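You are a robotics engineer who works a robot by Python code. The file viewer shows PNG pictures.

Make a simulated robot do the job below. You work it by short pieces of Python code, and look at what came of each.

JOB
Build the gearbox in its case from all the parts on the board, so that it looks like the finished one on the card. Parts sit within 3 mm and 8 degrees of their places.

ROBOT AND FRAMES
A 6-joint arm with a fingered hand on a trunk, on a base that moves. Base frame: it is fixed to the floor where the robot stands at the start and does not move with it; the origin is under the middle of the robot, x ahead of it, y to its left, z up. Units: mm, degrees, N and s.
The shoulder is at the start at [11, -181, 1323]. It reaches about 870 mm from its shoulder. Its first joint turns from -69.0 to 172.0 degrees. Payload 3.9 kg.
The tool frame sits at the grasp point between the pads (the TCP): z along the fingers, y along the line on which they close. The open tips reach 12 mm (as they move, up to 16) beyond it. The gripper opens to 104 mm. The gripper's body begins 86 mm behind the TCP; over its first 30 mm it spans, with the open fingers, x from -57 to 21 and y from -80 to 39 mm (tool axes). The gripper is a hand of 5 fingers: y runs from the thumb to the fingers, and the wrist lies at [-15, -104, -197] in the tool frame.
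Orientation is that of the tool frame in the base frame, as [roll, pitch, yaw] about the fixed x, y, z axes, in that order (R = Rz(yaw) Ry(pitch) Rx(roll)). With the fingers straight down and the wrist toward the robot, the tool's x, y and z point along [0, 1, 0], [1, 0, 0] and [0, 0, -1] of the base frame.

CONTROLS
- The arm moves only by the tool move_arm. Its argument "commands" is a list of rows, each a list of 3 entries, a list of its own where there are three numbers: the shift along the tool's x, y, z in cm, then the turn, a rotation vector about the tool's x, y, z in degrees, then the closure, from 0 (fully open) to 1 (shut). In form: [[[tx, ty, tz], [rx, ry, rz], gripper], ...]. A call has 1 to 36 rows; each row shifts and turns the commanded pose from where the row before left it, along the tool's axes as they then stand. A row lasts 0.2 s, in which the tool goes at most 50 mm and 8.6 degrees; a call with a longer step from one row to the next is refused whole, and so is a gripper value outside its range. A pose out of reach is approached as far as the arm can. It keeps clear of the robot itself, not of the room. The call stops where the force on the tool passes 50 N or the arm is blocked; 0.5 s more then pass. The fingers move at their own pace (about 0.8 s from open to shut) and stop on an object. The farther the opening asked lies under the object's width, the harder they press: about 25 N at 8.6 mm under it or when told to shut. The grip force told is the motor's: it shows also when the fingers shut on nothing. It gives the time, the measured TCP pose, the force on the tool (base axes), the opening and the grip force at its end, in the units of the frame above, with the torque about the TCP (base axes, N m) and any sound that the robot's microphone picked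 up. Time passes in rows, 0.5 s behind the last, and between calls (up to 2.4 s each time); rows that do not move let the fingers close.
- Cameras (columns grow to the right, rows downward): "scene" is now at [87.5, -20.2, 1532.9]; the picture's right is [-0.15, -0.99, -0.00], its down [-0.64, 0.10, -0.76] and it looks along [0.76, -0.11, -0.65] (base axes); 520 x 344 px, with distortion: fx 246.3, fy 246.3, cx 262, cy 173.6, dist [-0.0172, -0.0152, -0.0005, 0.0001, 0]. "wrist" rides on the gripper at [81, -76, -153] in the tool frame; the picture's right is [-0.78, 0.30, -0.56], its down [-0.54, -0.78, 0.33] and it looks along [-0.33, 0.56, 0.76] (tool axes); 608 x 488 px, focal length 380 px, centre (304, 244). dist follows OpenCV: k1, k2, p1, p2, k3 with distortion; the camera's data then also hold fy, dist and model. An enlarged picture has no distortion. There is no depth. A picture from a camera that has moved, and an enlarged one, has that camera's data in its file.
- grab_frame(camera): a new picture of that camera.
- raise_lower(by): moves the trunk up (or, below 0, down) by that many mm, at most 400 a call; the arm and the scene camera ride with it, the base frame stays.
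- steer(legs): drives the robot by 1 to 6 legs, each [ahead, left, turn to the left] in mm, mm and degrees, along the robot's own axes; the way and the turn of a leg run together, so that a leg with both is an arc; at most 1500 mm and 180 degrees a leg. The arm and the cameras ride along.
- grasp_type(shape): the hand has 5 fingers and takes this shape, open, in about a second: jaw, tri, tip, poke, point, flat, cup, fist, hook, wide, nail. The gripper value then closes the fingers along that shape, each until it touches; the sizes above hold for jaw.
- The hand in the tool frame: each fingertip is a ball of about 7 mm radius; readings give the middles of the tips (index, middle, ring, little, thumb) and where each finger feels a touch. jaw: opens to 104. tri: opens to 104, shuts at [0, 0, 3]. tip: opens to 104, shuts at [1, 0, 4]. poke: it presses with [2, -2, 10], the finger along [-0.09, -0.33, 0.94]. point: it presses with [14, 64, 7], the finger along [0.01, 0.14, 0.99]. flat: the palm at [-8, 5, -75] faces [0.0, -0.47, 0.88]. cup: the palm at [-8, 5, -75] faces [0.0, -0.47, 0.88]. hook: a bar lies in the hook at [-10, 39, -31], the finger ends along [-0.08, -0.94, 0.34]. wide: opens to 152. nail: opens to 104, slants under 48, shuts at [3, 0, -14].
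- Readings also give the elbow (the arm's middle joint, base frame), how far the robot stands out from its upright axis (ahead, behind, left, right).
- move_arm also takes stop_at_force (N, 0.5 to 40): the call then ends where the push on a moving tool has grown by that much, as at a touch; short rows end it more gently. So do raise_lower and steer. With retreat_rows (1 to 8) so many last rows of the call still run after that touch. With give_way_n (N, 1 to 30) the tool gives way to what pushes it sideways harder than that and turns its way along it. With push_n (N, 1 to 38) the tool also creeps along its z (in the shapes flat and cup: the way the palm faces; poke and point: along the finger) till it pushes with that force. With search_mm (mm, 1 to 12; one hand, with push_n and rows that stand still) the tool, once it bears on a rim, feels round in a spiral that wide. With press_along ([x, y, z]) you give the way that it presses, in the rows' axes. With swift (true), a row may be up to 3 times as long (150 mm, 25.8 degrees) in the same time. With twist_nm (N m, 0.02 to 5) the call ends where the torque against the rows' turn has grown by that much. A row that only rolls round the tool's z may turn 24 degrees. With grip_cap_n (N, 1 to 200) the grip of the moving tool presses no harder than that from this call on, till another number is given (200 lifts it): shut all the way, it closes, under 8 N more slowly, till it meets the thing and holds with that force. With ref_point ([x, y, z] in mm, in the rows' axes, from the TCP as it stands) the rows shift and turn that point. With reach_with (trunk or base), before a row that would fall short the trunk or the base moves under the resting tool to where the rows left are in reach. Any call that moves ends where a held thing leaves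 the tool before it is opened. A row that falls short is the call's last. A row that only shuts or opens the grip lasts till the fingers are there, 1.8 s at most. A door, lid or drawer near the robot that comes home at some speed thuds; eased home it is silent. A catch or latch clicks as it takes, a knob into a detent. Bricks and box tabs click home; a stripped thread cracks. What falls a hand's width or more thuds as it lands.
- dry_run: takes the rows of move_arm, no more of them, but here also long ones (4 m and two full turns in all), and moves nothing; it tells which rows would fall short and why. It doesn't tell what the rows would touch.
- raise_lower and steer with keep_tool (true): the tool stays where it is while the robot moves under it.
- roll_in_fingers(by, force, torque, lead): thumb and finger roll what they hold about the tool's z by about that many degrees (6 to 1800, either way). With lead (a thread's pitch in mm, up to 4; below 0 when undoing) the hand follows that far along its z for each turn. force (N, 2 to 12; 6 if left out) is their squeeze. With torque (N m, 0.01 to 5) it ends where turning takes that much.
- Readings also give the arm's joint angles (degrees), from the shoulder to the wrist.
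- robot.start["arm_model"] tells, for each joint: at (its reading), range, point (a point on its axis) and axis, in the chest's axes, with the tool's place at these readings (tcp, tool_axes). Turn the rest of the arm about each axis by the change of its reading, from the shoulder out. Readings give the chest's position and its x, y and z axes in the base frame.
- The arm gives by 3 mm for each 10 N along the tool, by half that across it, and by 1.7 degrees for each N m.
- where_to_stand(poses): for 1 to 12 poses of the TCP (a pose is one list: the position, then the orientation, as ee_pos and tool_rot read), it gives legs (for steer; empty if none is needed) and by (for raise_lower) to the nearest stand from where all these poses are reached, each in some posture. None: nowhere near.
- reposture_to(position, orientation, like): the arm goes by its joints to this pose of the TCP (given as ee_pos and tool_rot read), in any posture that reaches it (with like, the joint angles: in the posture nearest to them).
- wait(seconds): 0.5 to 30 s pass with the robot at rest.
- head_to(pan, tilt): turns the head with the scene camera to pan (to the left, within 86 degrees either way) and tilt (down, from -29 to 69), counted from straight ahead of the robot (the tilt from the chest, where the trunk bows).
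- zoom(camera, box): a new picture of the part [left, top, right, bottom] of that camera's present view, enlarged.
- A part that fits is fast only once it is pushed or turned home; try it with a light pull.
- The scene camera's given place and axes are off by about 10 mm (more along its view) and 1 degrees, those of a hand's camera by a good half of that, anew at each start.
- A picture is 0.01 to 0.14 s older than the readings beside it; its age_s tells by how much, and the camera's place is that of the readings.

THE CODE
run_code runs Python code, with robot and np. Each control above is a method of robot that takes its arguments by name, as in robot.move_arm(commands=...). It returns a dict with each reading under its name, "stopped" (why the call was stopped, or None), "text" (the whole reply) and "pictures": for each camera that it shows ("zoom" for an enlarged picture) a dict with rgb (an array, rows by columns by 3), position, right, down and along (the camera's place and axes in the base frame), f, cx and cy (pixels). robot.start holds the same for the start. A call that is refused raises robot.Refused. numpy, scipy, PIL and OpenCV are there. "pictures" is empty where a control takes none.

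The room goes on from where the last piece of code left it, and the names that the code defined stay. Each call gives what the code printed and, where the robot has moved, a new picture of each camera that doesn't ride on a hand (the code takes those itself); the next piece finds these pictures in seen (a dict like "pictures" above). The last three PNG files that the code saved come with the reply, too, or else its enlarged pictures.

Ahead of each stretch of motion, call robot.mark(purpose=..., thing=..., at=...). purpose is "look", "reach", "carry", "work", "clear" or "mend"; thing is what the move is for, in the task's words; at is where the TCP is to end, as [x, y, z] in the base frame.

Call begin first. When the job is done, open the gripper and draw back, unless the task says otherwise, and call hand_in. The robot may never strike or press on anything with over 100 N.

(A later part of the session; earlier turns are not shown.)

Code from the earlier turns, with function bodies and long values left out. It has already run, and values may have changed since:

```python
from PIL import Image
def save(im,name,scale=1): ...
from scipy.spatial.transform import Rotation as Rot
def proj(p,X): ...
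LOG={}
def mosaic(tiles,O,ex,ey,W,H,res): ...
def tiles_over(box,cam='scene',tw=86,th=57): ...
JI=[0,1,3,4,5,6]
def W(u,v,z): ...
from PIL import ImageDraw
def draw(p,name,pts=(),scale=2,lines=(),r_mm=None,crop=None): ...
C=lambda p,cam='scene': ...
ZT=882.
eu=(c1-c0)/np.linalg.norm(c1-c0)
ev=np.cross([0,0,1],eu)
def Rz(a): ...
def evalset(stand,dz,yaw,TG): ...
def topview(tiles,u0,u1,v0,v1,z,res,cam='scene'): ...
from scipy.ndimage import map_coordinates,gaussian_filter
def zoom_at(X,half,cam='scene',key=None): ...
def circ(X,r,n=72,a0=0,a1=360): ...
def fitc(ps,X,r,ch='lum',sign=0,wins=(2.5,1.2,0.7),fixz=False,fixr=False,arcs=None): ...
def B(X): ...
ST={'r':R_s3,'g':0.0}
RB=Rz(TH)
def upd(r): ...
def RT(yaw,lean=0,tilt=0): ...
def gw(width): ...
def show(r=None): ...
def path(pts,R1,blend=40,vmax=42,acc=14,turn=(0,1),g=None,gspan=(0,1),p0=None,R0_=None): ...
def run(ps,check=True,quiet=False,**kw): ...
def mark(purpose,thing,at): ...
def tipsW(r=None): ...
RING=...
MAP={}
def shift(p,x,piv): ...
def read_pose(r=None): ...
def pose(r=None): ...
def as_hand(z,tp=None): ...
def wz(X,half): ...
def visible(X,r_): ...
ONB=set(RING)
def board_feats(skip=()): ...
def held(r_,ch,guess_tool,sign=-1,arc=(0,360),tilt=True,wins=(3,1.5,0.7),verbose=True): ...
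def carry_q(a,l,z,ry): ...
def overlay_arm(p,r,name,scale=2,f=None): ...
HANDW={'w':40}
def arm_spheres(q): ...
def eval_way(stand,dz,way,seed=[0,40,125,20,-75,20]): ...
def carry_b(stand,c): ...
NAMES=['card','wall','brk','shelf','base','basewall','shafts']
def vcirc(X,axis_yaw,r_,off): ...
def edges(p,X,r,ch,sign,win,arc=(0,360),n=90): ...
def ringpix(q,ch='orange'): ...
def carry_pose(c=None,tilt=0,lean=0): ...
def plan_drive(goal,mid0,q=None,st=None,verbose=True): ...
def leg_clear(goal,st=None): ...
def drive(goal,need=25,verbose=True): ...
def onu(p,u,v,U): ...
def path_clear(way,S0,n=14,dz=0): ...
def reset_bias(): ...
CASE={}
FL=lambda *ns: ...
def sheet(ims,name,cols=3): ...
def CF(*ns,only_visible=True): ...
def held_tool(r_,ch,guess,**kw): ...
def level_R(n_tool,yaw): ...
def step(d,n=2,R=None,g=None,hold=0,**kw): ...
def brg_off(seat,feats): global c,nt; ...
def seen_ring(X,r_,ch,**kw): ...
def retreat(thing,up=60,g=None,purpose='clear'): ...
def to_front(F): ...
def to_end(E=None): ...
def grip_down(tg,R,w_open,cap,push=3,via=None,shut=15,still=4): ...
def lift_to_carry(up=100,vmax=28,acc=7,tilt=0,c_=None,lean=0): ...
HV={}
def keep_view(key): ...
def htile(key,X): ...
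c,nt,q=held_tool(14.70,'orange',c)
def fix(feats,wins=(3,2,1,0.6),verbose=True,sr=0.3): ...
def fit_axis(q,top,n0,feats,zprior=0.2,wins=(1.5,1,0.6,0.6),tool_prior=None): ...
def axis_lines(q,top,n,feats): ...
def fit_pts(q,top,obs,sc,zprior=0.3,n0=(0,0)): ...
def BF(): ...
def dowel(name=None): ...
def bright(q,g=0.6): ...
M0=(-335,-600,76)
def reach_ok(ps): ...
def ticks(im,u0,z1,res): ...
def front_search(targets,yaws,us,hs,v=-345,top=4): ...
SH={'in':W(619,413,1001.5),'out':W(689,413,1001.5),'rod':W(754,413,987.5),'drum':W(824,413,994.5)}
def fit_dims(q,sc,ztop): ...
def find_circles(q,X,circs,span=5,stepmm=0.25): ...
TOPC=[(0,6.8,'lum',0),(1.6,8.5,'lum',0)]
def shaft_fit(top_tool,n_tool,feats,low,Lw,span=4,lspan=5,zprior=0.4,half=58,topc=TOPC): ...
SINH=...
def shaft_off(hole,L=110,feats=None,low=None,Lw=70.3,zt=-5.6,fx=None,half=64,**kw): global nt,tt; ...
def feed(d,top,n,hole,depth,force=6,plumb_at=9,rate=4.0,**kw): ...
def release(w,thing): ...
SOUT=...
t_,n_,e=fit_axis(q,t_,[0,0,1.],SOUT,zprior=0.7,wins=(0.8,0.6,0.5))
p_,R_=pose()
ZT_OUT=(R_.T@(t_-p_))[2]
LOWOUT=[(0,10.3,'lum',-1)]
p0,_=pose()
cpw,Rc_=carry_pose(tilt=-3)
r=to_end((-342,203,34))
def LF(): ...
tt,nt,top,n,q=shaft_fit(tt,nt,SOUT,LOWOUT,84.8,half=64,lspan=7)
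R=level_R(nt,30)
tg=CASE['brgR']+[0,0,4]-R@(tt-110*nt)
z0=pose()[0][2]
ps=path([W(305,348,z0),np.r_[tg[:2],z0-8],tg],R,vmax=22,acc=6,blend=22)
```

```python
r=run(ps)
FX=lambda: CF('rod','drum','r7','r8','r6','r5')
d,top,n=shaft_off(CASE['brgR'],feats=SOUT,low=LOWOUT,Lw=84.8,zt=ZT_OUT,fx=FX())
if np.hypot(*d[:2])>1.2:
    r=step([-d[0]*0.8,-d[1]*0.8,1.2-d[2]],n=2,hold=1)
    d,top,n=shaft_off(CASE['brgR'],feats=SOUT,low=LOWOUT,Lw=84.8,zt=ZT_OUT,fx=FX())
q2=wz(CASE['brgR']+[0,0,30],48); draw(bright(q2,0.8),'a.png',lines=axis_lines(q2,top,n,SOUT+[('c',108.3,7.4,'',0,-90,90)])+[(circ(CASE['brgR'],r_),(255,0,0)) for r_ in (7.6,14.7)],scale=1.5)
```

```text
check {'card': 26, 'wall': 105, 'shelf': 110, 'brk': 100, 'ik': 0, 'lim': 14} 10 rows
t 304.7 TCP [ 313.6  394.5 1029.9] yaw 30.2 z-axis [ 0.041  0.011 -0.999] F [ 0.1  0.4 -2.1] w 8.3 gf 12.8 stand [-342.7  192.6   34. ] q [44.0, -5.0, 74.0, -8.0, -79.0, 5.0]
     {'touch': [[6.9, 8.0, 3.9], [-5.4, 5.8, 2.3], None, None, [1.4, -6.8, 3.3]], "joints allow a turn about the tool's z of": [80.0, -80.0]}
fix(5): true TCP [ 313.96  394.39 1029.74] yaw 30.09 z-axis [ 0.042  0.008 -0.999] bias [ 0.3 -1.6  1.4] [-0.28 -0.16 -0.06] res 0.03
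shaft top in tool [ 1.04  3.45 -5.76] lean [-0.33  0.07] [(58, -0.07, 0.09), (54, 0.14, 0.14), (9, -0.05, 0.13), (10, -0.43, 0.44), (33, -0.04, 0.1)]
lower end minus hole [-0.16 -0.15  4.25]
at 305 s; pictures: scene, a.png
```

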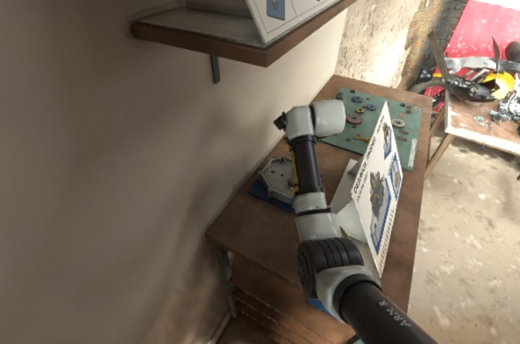

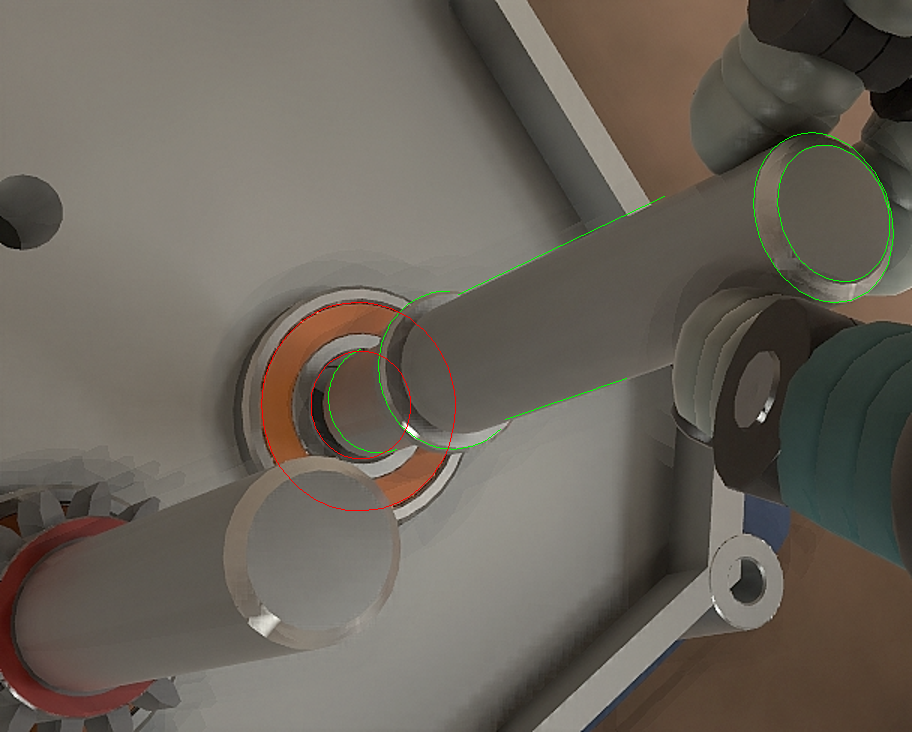

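```python
r=feed(d,top,n,CASE['brgR'],24.5)
d,top,n=shaft_off(CASE['brgR'],feats=SOUT,low=LOWOUT,Lw=84.8,zt=ZT_OUT,fx=FX()); print('top',B(top).round(2))
if abs(top[2]-1008.4)<1.0:
    r=release(28,'output shaft'); r=retreat('output shaft',up=48)
    fix(CF('rod','drum','r7','r8','r6','r1'))
    CASE['topR']=CASE['brgR']+[0,0,87.1]
    for k in ('topL','topR'):
        q=wz(CASE[k],16); f=fitc([q],find_circles(q,CASE[k],TOPC,2)-[0,0,1.6],8.45,'lum',0,wins=(0.6,0.4),fixz=True); print(k,B(f[0]).round(2),f[1:])
g=as_hand(robot.grab_frame(camera='wrist')['pictures']['wrist']); draw(bright(g,0.8),'a.png',scale=1.5,crop=(60,60,400,420))
```

```text
check {'card': 42, 'wall': 104, 'shelf': 140, 'brk': 109, 'ik': 0, 'lim': 19} 8 rows
t 306.6 TCP [ 315.5  394.2 1002.8] yaw 30.0 z-axis [ 0.042  0.008 -0.999] F [-0.6 -0.1  1.1] w 8.3 gf 12.4 stand [-342.7  192.6   34. ] q [42.0, -5.0, 72.0, -8.0, -75.0, 5.0]
     {'touch': [[6.7, 8.9, 3.9], [-4.9, 5.9, 3.2], None, None, [1.8, -6.7, 2.5]], "joints allow a turn about the tool's z of": [80.0, -70.0]}
fix(5): true TCP [ 315.64  394.19 1001.97] yaw 30.14 z-axis [ 0.04   0.006 -0.999] bias [ 0.5 -1.6  0.6] [-0.37 -0.05  0.1 ] res 0.06
shaft top in tool [ 0.94  3.57 -5.81] lean [0.12 0.18] [(62, -0.07, 0.08), (58, 0.15, 0.15), (9, 0.02, 0.34), (9, 0.02, 0.1), (26, -0.06, 0.09)]
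lower end minus hole [  0.81  -0.57 -23.48]
top [ 318.02  396.76 1007.89]
check {'card': 42, 'wall': 105, 'shelf': 163, 'brk': 122, 'ik': 0, 'lim': 19} 1 rows
t 308.9 TCP [ 315.2  394.8 1001.6] yaw 30.2 z-axis [ 0.04   0.006 -0.999] F [-0.5 -0.2  0.5] w 28.4 gf 0.1 stand [-342.7  192.6   34. ] q [42.0, -5.0, 72.0, -8.0, -75.0, 5.0]
     {'mean force': [0.15, 0.09, 0.52], "joints allow a turn about the tool's z of": [80.0, -70.0]}
check {'card': 40, 'wall': 104, 'shelf': 104, 'brk': 102, 'ik': 0, 'lim': 14} 6 rows
t 310.7 TCP [ 212.9  332.8 1058.8] yaw 23.9 z-axis [ 0.003  0.002 -1.   ] F [ 0.7 -0.3 -0.4] w 28.3 gf 0.2 stand [-342.7  192.6   34. ] q [31.0, -11.0, 105.0, -17.0, -98.0, 5.0]
     {"joints allow a turn about the tool's z of": [10.0, -80.0]}
fix(6): true TCP [ 212.64  332.43 1058.56] yaw 23.71 z-axis [ 0.002  0.006 -1.   ] bias [ 0.3 -2.   0.4] [-0.16 -0.02 -0.1 ] res 0.04
topL [ 266.85  396.68 1006.78] (np.float64(8.419139393071378), 0.018822375027506055, [67])
topR [ 316.51  396.58 1006.87] (np.float64(8.419576173190098), 0.017795402162354534, [73])
at 311 s; pictures: scene, a.png
```

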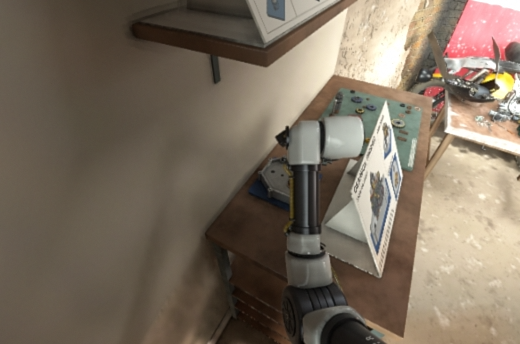

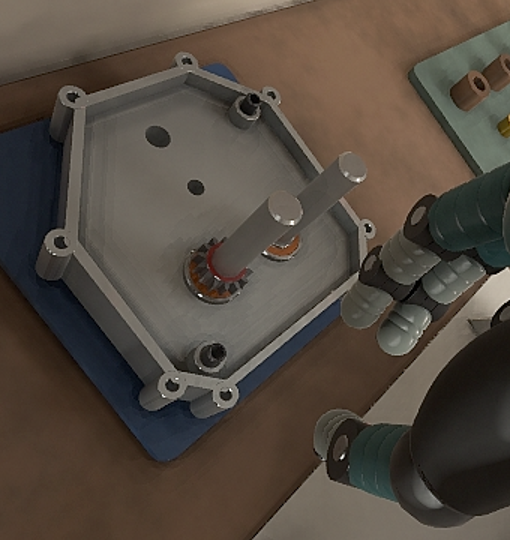

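```python
CASE['topL']=W(266.85,396.65,1008.4); CASE['topR']=W(316.65,396.65,1008.4)
def rect(q,X,half,res,n=None):
    e1,e2=eu,ev
    if n is not None: Rn=Rot.align_vectors([n],[[0,0,1.]])[0].as_matrix(); e1,e2=Rn@eu,Rn@ev
    return mosaic([q],X-e1*half+e2*half,e1,-e2,2*half,2*half,res)
def tooth_outline(N,ph,hw=(1.55,1.25,0.45),m=8):
    rr=np.linspace(N-2.0,N+1.9,m); w=np.interp(rr,[N-2.5,N,N+2],hw); out=[]
    for k in range(N):
        a=np.radians(ph)+2*np.pi*k/N; er=np.array([np.cos(a),np.sin(a)]); et=np.array([-er[1],er[0]])
        out.append(np.vstack([rr[:,None]*er+w[:,None]*et,(rr[:,None]*er-w[:,None]*et)[::-1]]))
    return np.array(out)
Xp=CASE['topL']-[0,0,71.3]; qp=wz(Xp,22)
a=rect(qp,Xp,20,14)
qg=htile('h6',MAP['red']); b=mosaic(HV['h6'],MAP['red']-eu*42+ev*42,eu,-ev,84,84,560/84)
save(np.hstack([bright(dict(rgb=a),0.7)['rgb'],b[:560,:560]]),'a.png')
```

```text
at 311 s; pictures: a.png
```

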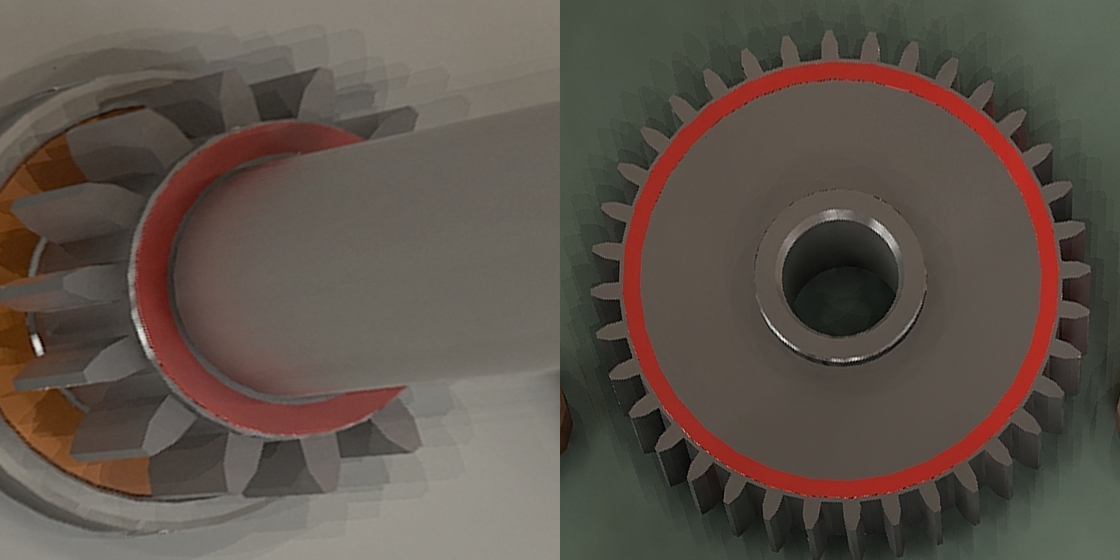

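```python
HW=(1.0,1.25,0.45)
def tooth_phase(q,X,N,n=None,dzs=(0,),name=None,arc=None):
    """angle (bench, deg) of a tooth's middle, from the teeth's top faces in the plane through X"""
    e1,e2,e3=eu,ev,np.array([0,0,1.])
    if n is not None: Rn=Rot.align_vectors([n],[[0,0,1.]])[0].as_matrix(); e1,e2,e3=Rn@eu,Rn@ev,n
    I=gaussian_filter(q['rgb'].astype(float),(0.7,0.7,0)); I=np.log(I+8); H_,W_=I.shape[:2]; pitch=360/N; best=[]
    rr=np.linspace(N-1.6,N+1.7,10); w=np.interp(rr,[N-2.5,N-0.3,N+2],HW)
    for dz in dzs:
        for ph in np.arange(0,pitch,pitch/90):
            a=np.radians(ph+pitch*np.arange(N))
            if arc is not None: a=a[((np.degrees(a)-arc[0])%360)<(arc[1]-arc[0])]
            er=np.cos(a)[:,None]*e1+np.sin(a)[:,None]*e2; et=-np.sin(a)[:,None]*e1+np.cos(a)[:,None]*e2; v=[]
            for s_ in (-1,1):
                for dw in (-0.22,0.22):
                    P_=X+dz*e3+rr[None,:,None]*er[:,None]+(s_*(w+dw))[None,:,None]*et[:,None]; uv=proj(q,P_.reshape(-1,3))
                    v.append(np.stack([map_coordinates(I[...,c_],[uv[:,1],uv[:,0]],order=1,mode='nearest') for c_ in range(3)],1).reshape(len(a),-1,3))
            e_=lambda x,y:np.linalg.norm((x-y).mean(1),axis=1)
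            sc=np.sqrt(np.sqrt(e_(v[0],v[1])*e_(v[2],v[3])))*np.exp(-(np.linalg.norm((v[0]-v[2]).mean(1),axis=1)/0.12)**2)
            best.append((sc.mean(),ph,dz))
    best.sort(reverse=True); sc,ph,dz=best[0]
    near=[(s_,((p-ph+pitch/2)%pitch)-pitch/2) for s_,p,z in best if z==dz and s_>0.8*sc]; ph=(ph+np.average([p for s_,p in near],weights=[s_-0.79*sc for s_,p in near]))%pitch
    if name:
        half=N+5; res=520/(2*half); im=Image.fromarray(bright(dict(rgb=rect(q,X+dz*e3,half,res,n)),0.7)['rgb']); d=ImageDraw.Draw(im)
        for t in tooth_outline(N,ph,HW): d.line([((x+half)*res,(half-y)*res) for x,y in t],fill=(0,255,0))
        LOG[name]=im
    return ph,dz,sc
PH={}
o=tooth_phase(qp,Xp,14,dzs=(-2,-1.5,-1,-0.5,0,0.5),name='t1'); print(o); PH['pinion']=o[0]
qs=dict(rgb=b,position=MAP['red']+[0,0,1e5],right=eu,down=-ev,along=np.array([0,0,-1.]),f=1e5*560/84,cx=280,cy=280)
o=tooth_phase(qs,MAP['red'],36,name='t2'); print(o); PH['red0']=o[0]
sheet([LOG['t1'],LOG['t2']],'a.png',2)
```

```text
(np.float64(0.766819101873566), 0, np.float64(0.3263619358395798))
(np.float64(2.6666666666666665), 0, np.float64(0.6645547802025016))
at 311 s; pictures: a.png
```

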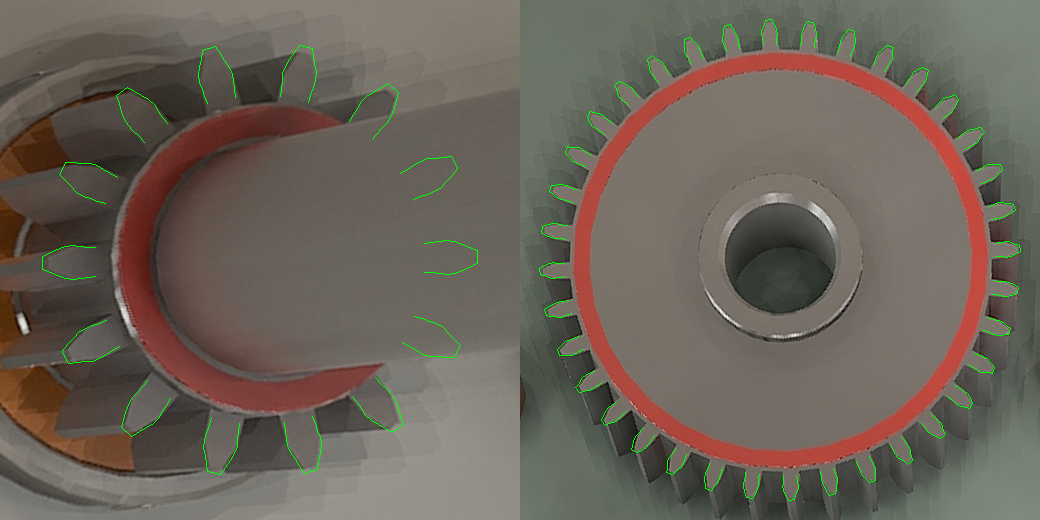

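```python
GE=dict(red=(36,'red',32.7),yelS=(19,'yellow',15.8),yelL=(31,'yellow',27.7),bluL=(27,'blue',23.7),bluS=(23,'blue',19.7),grnL=(26,'green',22.7),grnS=(24,'green',20.7))
def front_for(X,ahead=600,right=190,h=100):
    d=Rz(h)@[ahead,-right,0]; b=B(X); v=min(b[1]-d[1],-350)
    return (round(b[0]-d[0]-(b[1]-d[1]-v)*np.tan(np.radians(90-h))*-1*0),round(v),h)
def hover_gear(n,yaw,w,tilt=-1.0,up=14,thing=None):
    R=RT(yaw,tilt=tilt); tg=MAP[n]+[0,0,1.5]-R@[0,0.5,0]; HANDW['w']=w
    fix(board_feats())
    run(path([tg+[0,0,max(70,0)],tg+[0,0,up]],R,g=gw(w),gspan=(0,0.7),vmax=35,acc=10))
    N,ch,r_=GE[n]
    fix(board_feats((n,))+[(MAP[n],*RING[n],-1,(0,360))])
    f=fitc([wz(MAP[n],r_+8)],MAP[n],r_,ch,-1,wins=(1,0.6),fixz=True); print(n,'moved',(RB.T@(f[0]-MAP[n])).round(2),'r',round(f[1],3)); GE[n]=(N,ch,float(f[1])); MAP[n]=f[0]
    print('tips',ST['r']['fingertips']); return R,MAP[n]+[0,0,1.5]-R@[0,0.5,0]
mark('reach','red gear',MAP['red']+[0,0,2])
F_=front_for(MAP['red'],630); print(F_)
S0=arm_spheres(np.array(ST['r']['joint angles'])[JI]); print([dict(zip(NAMES,o.min(0).round().astype(int).tolist())) for o in path_clear([M0,F_,],S0,n=24)[0]])
```

```text
(716, -350, 100)
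[{'card': 63, 'wall': 282, 'brk': 546, 'shelf': 239, 'base': 66, 'basewall': 69, 'shafts': 151}]
at 311 s; pictures: none, as the robot has not moved
```

```python
r=to_front((718,-358,100))
R,tg=hover_gear('red',106,88)
g=as_hand(robot.grab_frame(camera='wrist')['pictures']['wrist']); draw(g,'a.png',tipsW(),r_mm=7,lines=[circ(MAP['red'],38)],scale=1.3)
```

```text
drove [-217.7, -164.5, 38.99] -> [-215.2, -163.0, 38.5] stand [-340.9  -72.4   72.5] clear {'card': 43, 'wall': 116, 'brk': 130, 'shelf': 103, 'base': 59, 'basewall': 40, 'shafts': 351} t 313.6  {} gf 0.2
drove [-506.3, -148.8, 3.49] -> [-520.0, -144.7, 3.7] stand [-341.7 -612.    76.2] clear {'card': 48, 'wall': 116, 'brk': 168, 'shelf': 116, 'base': 64, 'basewall': 62, 'shafts': 538} t 317.3  {} gf 0.1
drove [291.0, -1058.3, 23.79] -> [286.8, -1032.6, 23.6] stand [ 692.9 -363.1   99.8] clear {'card': 70, 'wall': 290, 'brk': 554, 'shelf': 245, 'base': 74, 'basewall': 62, 'shafts': 158} t 322.8  {} gf 0.1
fix(3): true TCP [ 789.66  190.98 1059.1 ] yaw 89.56 z-axis [-0.002  0.003 -1.   ] bias [-0.1 -3.3 -0.2] [-0.02 -0.26  0.05] res 0.07
check {'card': 165, 'wall': 153, 'shelf': 225, 'brk': 640, 'ik': 0, 'lim': 14} 9 rows
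t 325.1 TCP [794.3 318.4 918.1] yaw 105.8 z-axis [-0.001  0.018 -1.   ] F [ 0.5 -0.1  0.6] w 89.2 gf 0.1 stand [ 692.7 -363.1   99.8] q [41.0, 0.0, 61.0, 4.0, -63.0, -7.0]
     {"joints allow a turn about the tool's z of": [80.0, -40.0]}
fix(1): true TCP [795.66 317.06 919.47] yaw 105.76 z-axis [-0.003  0.018 -1.   ] bias [ 1.3 -4.7  1.2] [-0.04 -0.15  0.05] res 0.04
red moved [0.02 0.   0.  ] r 32.748
tips [[9.1, 51.2, 4.0], [-8.7, 50.4, 4.1], [-24.9, -7.2, -55.8], [-36.9, -8.4, -61.6], [0.2, -51.8, 3.2]]
at 325 s; pictures: scene, a.png
```

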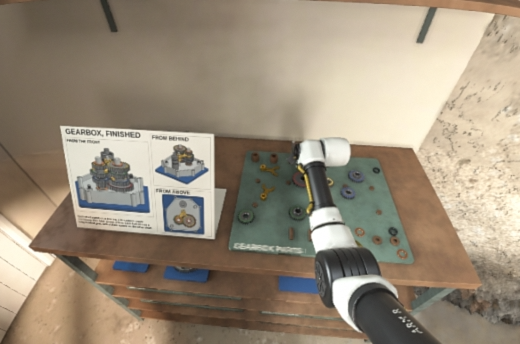

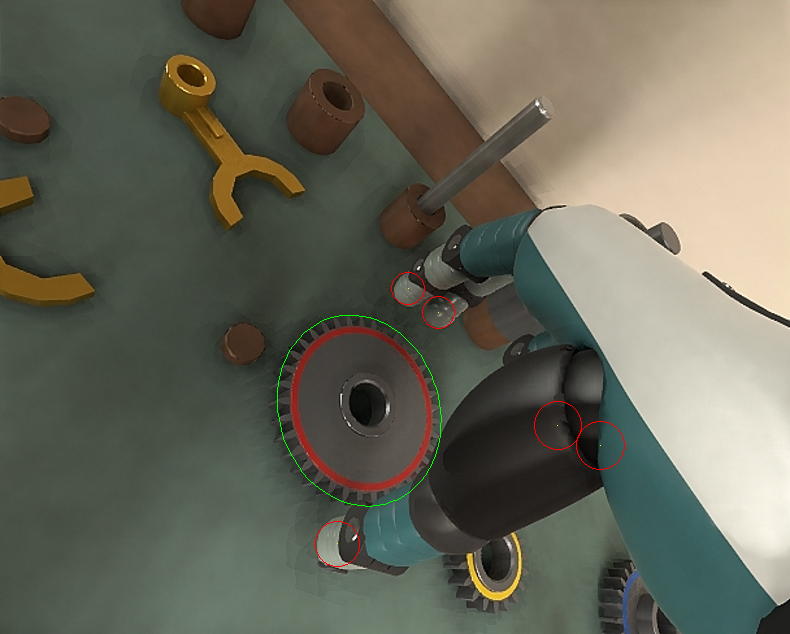

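```python
def held_gear(n,guess=None,**kw):
    global c,nt
    N,ch,r_=GE[n]; c,nt,q=held_tool(r_,ch,c if guess is None else guess,**kw); return q
r=grip_down(tg,R,86,20,push=3.5,via=tg+[0,0,10],shut=50)
q=held_gear('red',[0,0.5,1.5])
mark('carry','red gear to the output shaft',CASE['topR']-[0,0,70])
r=step([0,0,12],n=4,hold=4); print(r['fingertips'])
q=held_gear('red'); save(q['rgb'],'a.png',1.3)
```

```text
check {'card': 176, 'wall': 153, 'shelf': 274, 'brk': 659, 'ik': 0, 'lim': 24} 8 rows
t 327.2 TCP [795.3 318.5 903.8] yaw 106.3 z-axis [-0.002  0.009 -1.   ] F [ 0.8 -1.3  1.7] w 77.0 gf 18.6 stand [ 692.7 -363.1   99.8] q [42.0, 0.0, 56.0, 5.0, -60.0, -8.0]
    stopped in row 8: the held thing left the tool; the commanded pose is now the measured one {'mean force': [-0.32, -0.87, 4.4], 'touch': [[8.5, 37.9, 4.9], [-6.6, 37.3, 4.4], None, None, [0.4, -38.0, 6.7]], "joints allow a turn about the tool's z of": [70.0, -40.0], 'stopped in row 8': 'the held thing left the tool; the commanded pose is now the measured one'}
tips [[8.8, 41.6, 4.7], [-8.7, 40.9, 4.1], [-25.0, -5.9, -63.2], [-36.1, -6.5, -69.1], [0.6, -41.4, 4.6]]
held: tool [1.04 2.38 2.5 ] bench [793.58 320.53 901.29] lean deg (u,v) [-0.1 -0.2] res 0.04 89
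check {'card': 177, 'wall': 153, 'shelf': 273, 'brk': 659, 'ik': 0, 'lim': 24} 8 rows
t 328.9 TCP [796.5 317.6 914.4] yaw 106.3 z-axis [-0.002  0.011 -1.   ] F [-0.1  0.3 -3.6] w 70.3 gf 19.8 stand [ 692.7 -363.1   99.8] q [41.0, 0.0, 59.0, 5.0, -62.0, -7.0]
     {'mean force': [0.31, 0.03, -3.17], 'touch': [[7.9, 37.4, 4.4], [-8.1, 37.1, 3.2], None, None, [0.5, -37.1, 4.3]], "joints allow a turn about the tool's z of": [70.0, -40.0]}
[[9.7, 41.9, 4.1], [-9.3, 40.2, 4.6], [-25.8, -4.5, -65.0], [-36.6, -4.9, -71.4], [0.6, -41.4, 4.6]]
held: tool [0.98 2.31 2.15] bench [794.9  319.6  912.24] lean deg (u,v) [-0.5 -0.3] res 0.03 91
at 329 s; pictures: scene, a.png
```

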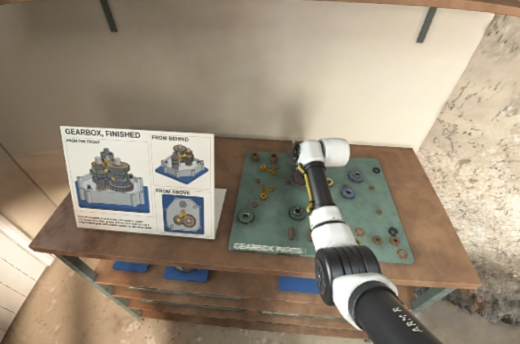

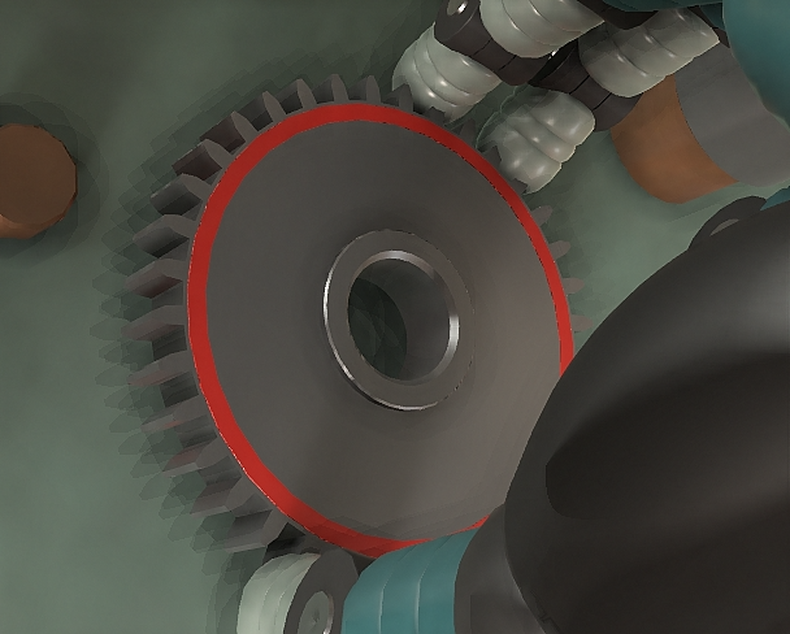

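```python
HANDW['w']=76; ONB.discard('red')
r=lift_to_carry(up=110,tilt=-0.7)
q=held_gear('red'); assert c[2]<3.3
M2=(-342,-80,75); M0=(-335,-600,78)
ENDS=(-338,214,32)
print(leg_clear(M0)[0],leg_clear(M2,np.array(M0,float))[0],leg_clear(ENDS,np.array(M2,float))[0])
r=to_end(ENDS)
def TF(*ks): return [(CASE[k]-[0,0,1.6],8.42,'lum',0,(0,360)) for k in ks]
fix(CF('rod','drum','r7','r8','r6','r1'))
q=held_gear('red')
g=as_hand(robot.grab_frame(camera='wrist')['pictures']['wrist']); draw(bright(g,0.8),'a.png',scale=1.3)
```

```text
check {'card': 172, 'wall': 160, 'shelf': 193, 'brk': 634, 'ik': 0, 'lim': 14} 11 rows
t 331.7 TCP [ 793.7  200.6 1060.7] yaw 90.1 z-axis [-0.001  0.011 -1.   ] F [-0.5 -0.8 -3.6] w 70.2 gf 20.5 stand [ 692.7 -363.1   99.8] q [32.0, -10.0, 103.0, -16.0, -97.0, 5.0]
     {'touch': [[6.9, 37.5, 4.2], [-8.1, 37.1, 3.0], None, None, [-0.2, -35.8, 3.6]], "joints allow a turn about the tool's z of": [10.0, -80.0]}
held: tool [2.52 2.33 3.15] bench [ 791.17  203.01 1057.55] lean deg (u,v) [-6.1  0.2] res 0.04 95
{'card': 31, 'wall': 268, 'brk': 522, 'shelf': 241, 'base': 79, 'basewall': 69, 'shafts': 134} {'card': 63, 'wall': 82, 'brk': 166, 'shelf': 111, 'base': 67, 'basewall': 61, 'shafts': 554} {'card': 49, 'wall': 82, 'brk': 118, 'shelf': 102, 'base': 54, 'basewall': 36, 'shafts': 309}
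drove [-258.0, 1029.2, -21.81] -> [-55.7, 207.4, -4.6] stand [ 494.4 -445.5   95.2] clear {'card': 31, 'wall': 268, 'brk': 522, 'shelf': 241, 'base': 79, 'basewall': 69, 'shafts': 134} t 335.1 stopped in leg 1: the held thing left the tool; the commanded pose is now the measured one {'heard': 'thud'} gf 0.1
Traceback (most recent call last):
  File "code106", line 8, in <module>
    r=to_end(ENDS)
  File "code59", line 11, in to_end
    for g_ in (M0,M2,E or ENDS): r=drive(g_,need=26)
                                   ~~~~~^^^^^^^^^^^^
  File "code46", line 8, in drive
    assert (o>=np.minimum(need,o[0]-2)).all(),c_
           ~~~~~~~~~~~~~~~~~~~~~~~~~~~~~~~~^^
AssertionError: {'card': -36, 'wall': 82, 'brk': 163, 'shelf': 110, 'base': -40, 'basewall': 62, 'shafts': 200}
at 335 s; pictures: scene, 866_zoom.png
```

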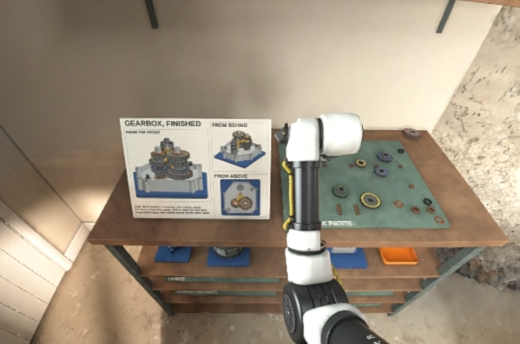

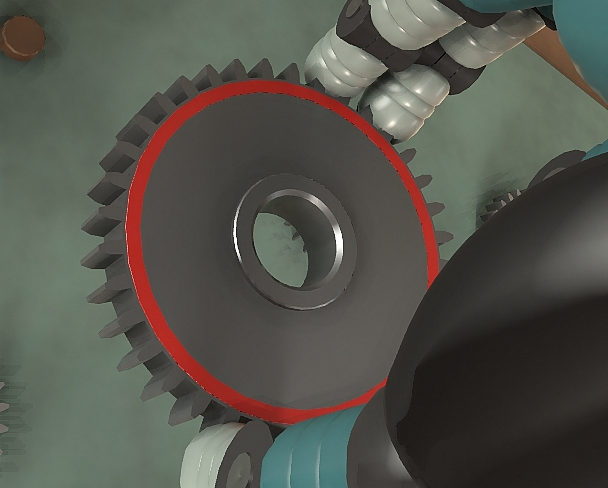

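```python
show(ST['r'])
T6=tiles_over([285,115,470,245]); LOG['T6']=T6
M=topview(T6,560,1270,0,600,ZT+12,1.9); save(M,'a.png')
reset_bias()
g=robot.grab_frame(camera='wrist')['pictures']['wrist']; save(g['rgb'],'b.png',1.5)
```

```text
t 335.1 TCP [ 640.4  109.  1062.9] yaw 85.6 z-axis [-0.002  0.012 -1.   ] F [1.  0.2 1. ] w 50.9 gf 0.1 stand [ 494.4 -445.5   95.2] q [32.0, -10.0, 103.0, -16.0, -97.0, 5.0]
    stopped in leg 1: the held thing left the tool; the commanded pose is now the measured one {'heard': 'thud', 'stopped in leg 1': 'the held thing left the tool; the commanded pose is now the measured one'}
at 336 s; pictures: a.png, b.png
```

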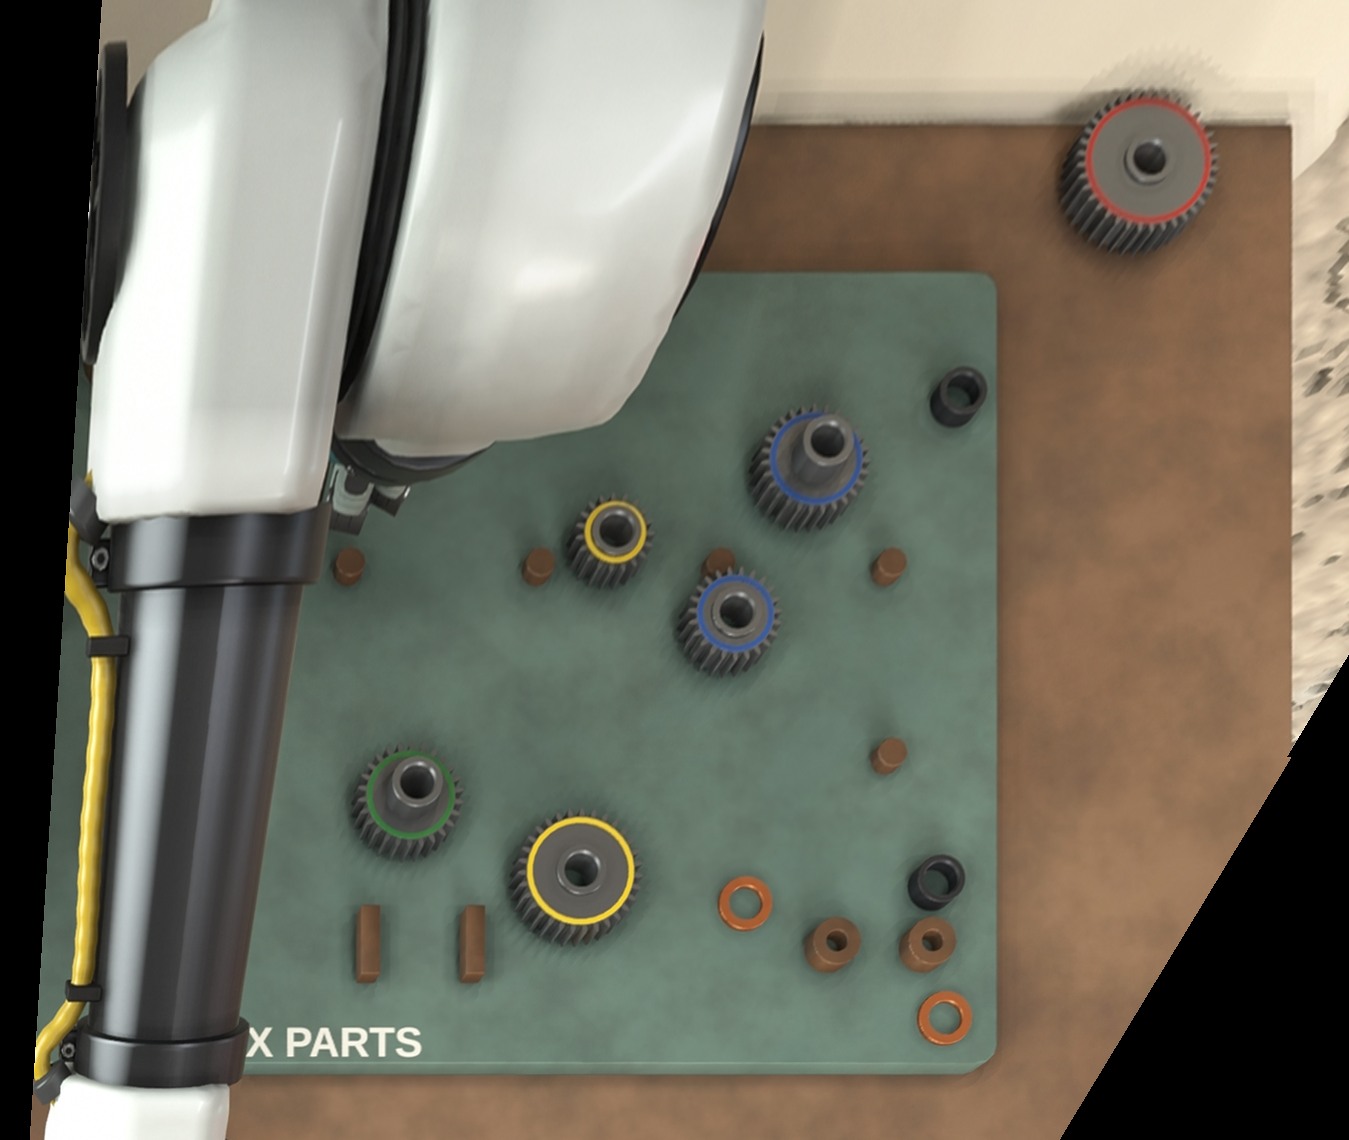

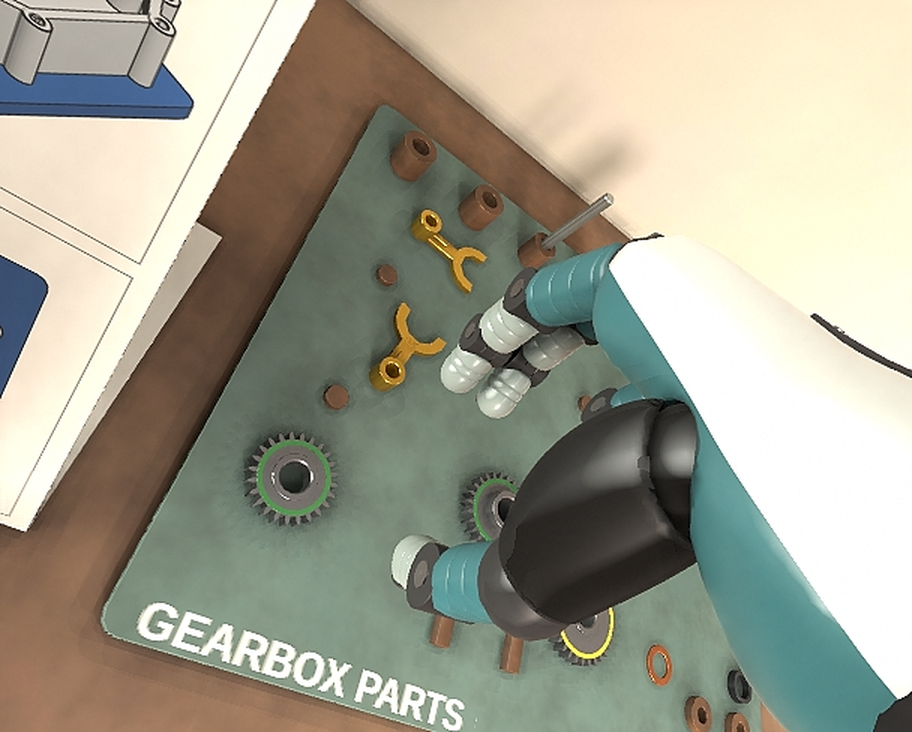

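```python
X=W(1165,516,893.1); q=zoom_at(X,50); f=fitc([q],X,32.7,'red',-1,wins=(4,2,1,0.7),fixz=True); print(B(f[0]).round(1),f[1:]); MAP['red']=f[0]
for n in ('yelS','bluS','bluL','grnL','yelL','wash1','wash2'):
    f=fitc([zoom_at(MAP[n],40)],MAP[n],*RING[n],-1,wins=(3,1.5,0.7),fixz=True); print(n,(RB.T@(f[0]-MAP[n]))[:2].round(1),round(f[2],2),end='; ')
fix([(MAP[n],*RING[n],-1,(0,360)) for n in ('grnS','wash1')])
p=C(robot.grab_frame(camera='scene')['pictures']['scene'])
HANDW['w']=80
out=[]
for u in (960,1020,1080):
  for h in (120,130,140,150):
    for yaw in (90,100,110):
        o=evalset((u,-345,h),0,yaw,[(1165,472,905),(1165,400,895),(1165,472,940)])
        if o: out.append((o[3][2],u,h,yaw,o[1:]))
for o in sorted(out,reverse=True)[:8]: print(o)
draw(q,'a.png',scale=1.6,lines=[circ(MAP['red'],38),np.array([W(1100,553,882),W(1240,553,882)]),(np.array([W(1100,570,882),W(1240,570,882)]),(255,0,0))])
```

```text
[1165.2  517.   893.1] (np.float64(33.037336992796085), 0.23995939355182827, [90])
yelS [-0.2 -0. ] 0.23; bluS [-0.2 -0.3] 0.14; bluL [-0.2 -0.2] 0.13; grnL [-0.2 -0.3] 0.08; yelL [-0.3 -0.4] 0.08; wash1 [-0.7 -0.5] 0.16; wash2 [-0.8 -0.7] 0.19; fix(2): true TCP [ 645.96  109.88 1078.77] yaw 86.9 z-axis [-0.051 -0.01  -0.999] bias [ 6.8 -3.8 17.1] [-1.27  2.68  1.39] res 0.1
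(54.0, 1020, 140, 90, (52, {'card': 526, 'wall': 3, 'shelf': 220, 'brk': 921}, [18.0, 51.0, 54.0, 31.0, -51.0, 30.0]))
(53.0, 1080, 140, 100, (51, {'card': 540, 'wall': 2, 'shelf': 220, 'brk': 939}, [24.0, 46.0, 53.0, 31.0, -52.0, 18.0]))
(53.0, 1080, 140, 90, (51, {'card': 526, 'wall': 3, 'shelf': 220, 'brk': 921}, [25.0, 44.0, 53.0, 21.0, -54.0, 31.0]))
(53.0, 1020, 140, 100, (51, {'card': 540, 'wall': 3, 'shelf': 220, 'brk': 939}, [18.0, 53.0, 53.0, 41.0, -48.0, 15.0]))
(51.0, 1080, 140, 110, (49, {'card': 557, 'wall': 4, 'shelf': 220, 'brk': 958}, [25.0, 48.0, 51.0, 41.0, -50.0, 3.0]))
(51.0, 960, 140, 90, (38, {'card': 526, 'wall': 3, 'shelf': 220, 'brk': 921}, [12.0, 57.0, 51.0, 41.0, -46.0, 25.0]))
(49.0, 1020, 140, 110, (47, {'card': 557, 'wall': 4, 'shelf': 220, 'brk': 958}, [20.0, 54.0, 49.0, 52.0, -48.0, -3.0]))
(49.0, 960, 140, 100, (35, {'card': 540, 'wall': 2, 'shelf': 220, 'brk': 939}, [14.0, 58.0, 49.0, 52.0, -44.0, 8.0]))
at 336 s; pictures: a.png
```

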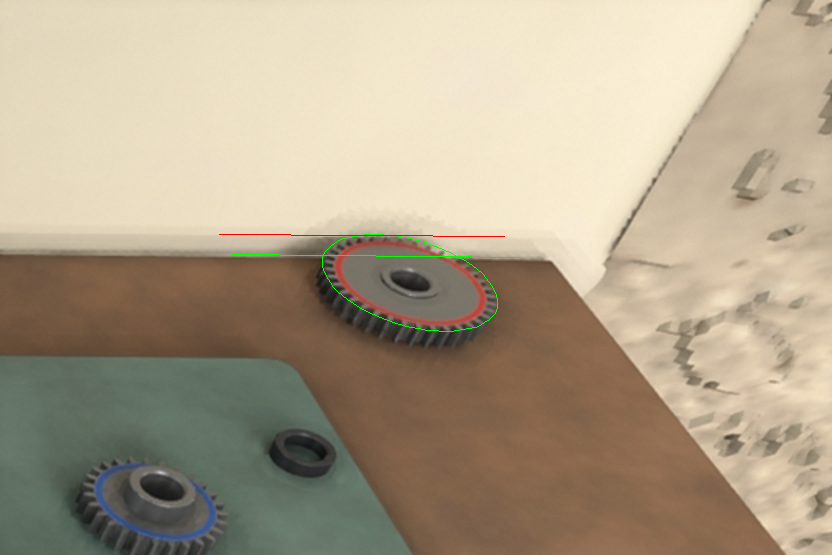

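```python
reset_bias()
_fix=fix
def fix(feats,**kw):
    b0=ST['bias'].copy(); e=_fix(feats,**kw); nom=Rz(ST['r']['robot x, y, heading'][2])@[-2.5,0,0.7]
    if np.linalg.norm(ST['bias'][3:]-nom)>6.5 or np.linalg.norm(ST['bias'][:3])>0.9 or e>0.2:
        print('   fix rejected'); ST['bias']=b0; return None
    return e
mark('mend','red gear at the back of the bench',W(1165,470,905))
ST['g']=gw(50); HANDW['w']=52
r=drive((1040,-352,134),need=35); reset_bias()
R=RT(95,tilt=3); tg=MAP['red']+[0,0,45]-R@[0,44,0]
MINCL=4
r=run(path([W(1120,400,1040),tg],R,g=gw(80),vmax=45,acc=12,blend=80)); MINCL=8
GE['red']=(36,'red',32.75)
x,q=seen_ring(MAP['red'],32.75,'red',wins=(5,3,1.5,0.7))
g=as_hand(robot.grab_frame(camera='wrist')['pictures']['wrist']); draw(g,'a.png',tipsW(),r_mm=7,lines=[circ(x[:3],32.75),np.array([W(1100,553,882),W(1240,553,882)])],scale=1.5)
```

```text
drove [-144.9, -545.3, 38.79] -> [-145.8, -545.3, 38.5] stand [1040.7 -354.1  133.7] clear {'card': 87, 'wall': 311, 'brk': 597, 'shelf': 248, 'base': 68, 'basewall': 620, 'shafts': 178} t 340.2  {} gf 0.0
check {'card': 235, 'wall': 14, 'shelf': 131, 'brk': 703, 'ik': 0, 'lim': 15} 15 rows
t 343.8 TCP [1169.3  474.8  942.3] yaw 95.0 z-axis [ 0.001 -0.052 -0.999] F [ 0.1 -0.7  0. ] w 78.0 gf 0.1 stand [1040.7 -354.1  133.7] q [44.0, 40.0, 39.0, 22.0, -57.0, 10.0]
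     {"joints allow a turn about the tool's z of": [30.0, -10.0]}
held: tool [-4.96 47.47 48.18] bench [1170.14  519.89  891.68] lean deg (u,v) [0.2 0.1] res 0.04 110
at 344 s; pictures: scene, a.png
```

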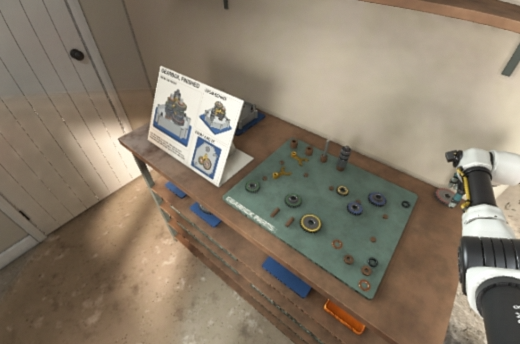

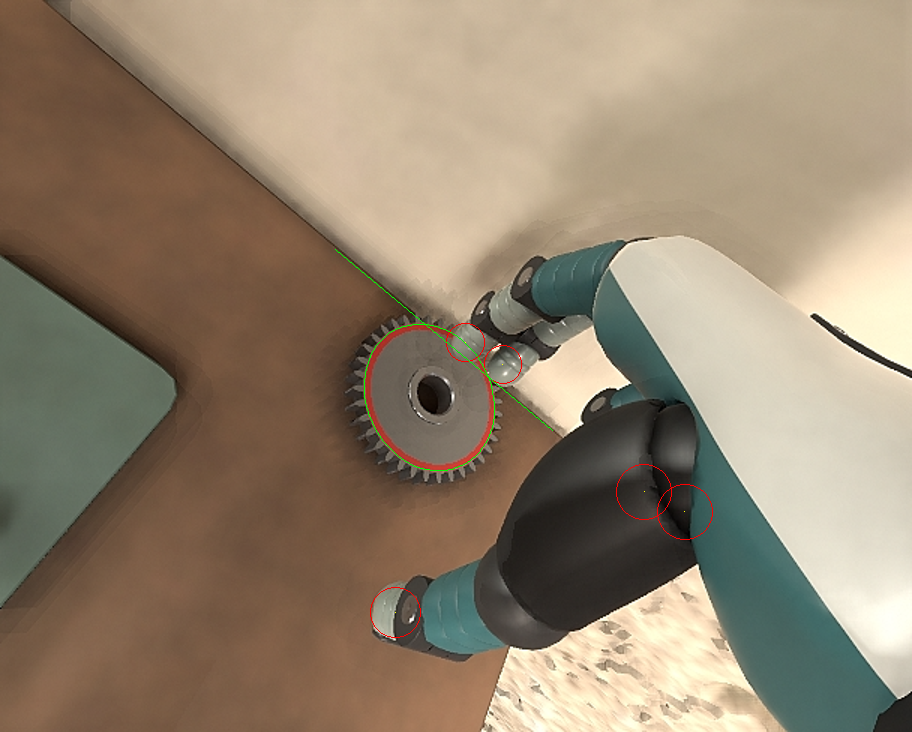

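```python
Xg=x[:3].copy(); tg=Xg+[0,0,1.3+8+3]-R@[0,46.5,4]-ev*1
MINCL=2
r=run(path([tg+[0,0,12],tg],R,vmax=14,acc=7,blend=8))
p_,R_=pose()
ps=[(p_,R_,ST['g'])]*5+[(p_-ev*s_,R_,ST['g']) for s_ in (3,9,18,28,38,48,58,68,77,83,85)]
r=run(ps,push_n=6); MINCL=8
p_,R_=pose(); g=as_hand(robot.grab_frame(camera='wrist')['pictures']['wrist']); draw(g,'a.png',tipsW(),r_mm=7,lines=[circ(Xg-ev*85,32.75)],scale=1.2)
```

```text
check {'card': 559, 'wall': 13, 'shelf': 218, 'brk': 933, 'ik': 0, 'lim': 27} 4 rows
t 345.2 TCP [1172.2  472.7  908.1] yaw 95.0 z-axis [ 0.003 -0.052 -0.999] F [-0.3  0.1 -0.4] w 78.0 gf 0.0 stand [1040.7 -354.   133.7] q [47.0, 39.0, 29.0, 22.0, -50.0, 7.0]
     {"joints allow a turn about the tool's z of": [20.0, 0.0]}
check {'card': 540, 'wall': 15, 'shelf': 247, 'brk': 940, 'ik': 0, 'lim': 26} 16 rows
t 348.9 TCP [1172.6  385.6  895.7] yaw 95.0 z-axis [ 0.002 -0.045 -0.999] F [ 0.4 -0.1  2.8] w 79.0 gf 0.2 stand [1040.7 -354.   133.7] q [11.0, 46.0, 75.0, 27.0, -60.0, 33.0]
     {'touch': [None, [-11.3, 48.8, 11.4], None, None, None], "joints allow a turn about the tool's z of": [80.0, -60.0]}
at 349 s; pictures: scene, a.png
```

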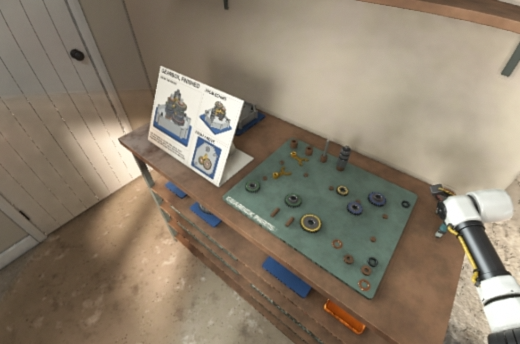

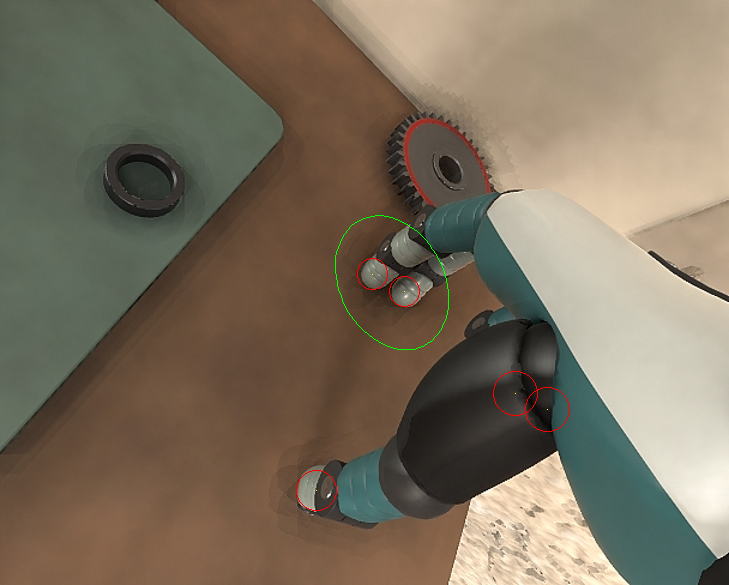

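```python
p_,R_=pose()
r=run(path([p_+[0,0,32],p_+[0,0,45]+ev*45],R_,vmax=25,acc=10,blend=20))
r=upd(robot.grasp_type(shape='point')); ST['g']=0.0; print(r['fingertips'],r['gripper_width']); show(r)
x,q=seen_ring(Xg,32.75,'red',wins=(5,3,1.5,0.7))
g=as_hand(robot.grab_frame(camera='wrist')['pictures']['wrist']); draw(g,'a.png',tipsW(),r_mm=7,lines=[circ(x[:3],32.75)],scale=1.3)
```

```text
check {'card': 539, 'wall': 57, 'shelf': 215, 'brk': 941, 'ik': 0, 'lim': 52} 5 rows
t 350.5 TCP [1174.7  432.4  938. ] yaw 95.0 z-axis [ 0.006 -0.052 -0.999] F [-0.8  0.2 -0.9] w 78.4 gf 0.1 stand [1040.7 -354.1  133.7] q [26.0, 45.0, 63.0, 27.0, -64.0, 22.0]
     {"joints allow a turn about the tool's z of": [60.0, -40.0]}
[[14.4, 64.1, -1.5], [-10.1, -6.9, -55.8], [-25.6, -9.8, -60.1], [-37.4, -10.5, -62.0], [17.7, 32.8, -27.2]] 0.0
t 352.1 TCP [1174.7  432.4  938. ] yaw 95.0 z-axis [ 0.008 -0.05  -0.999] F [ 0.6  0.8 -0.2] w 0.0 gf 0.1 stand [1040.7 -354.1  133.7] q [26.0, 45.0, 63.0, 27.0, -64.0, 22.0]
held: tool [-2.26 90.63 42.21] bench [1169.37  520.62  891.27] lean deg (u,v) [ 0.  -0.3] res 0.04 71
at 352 s; pictures: scene, a.png
```

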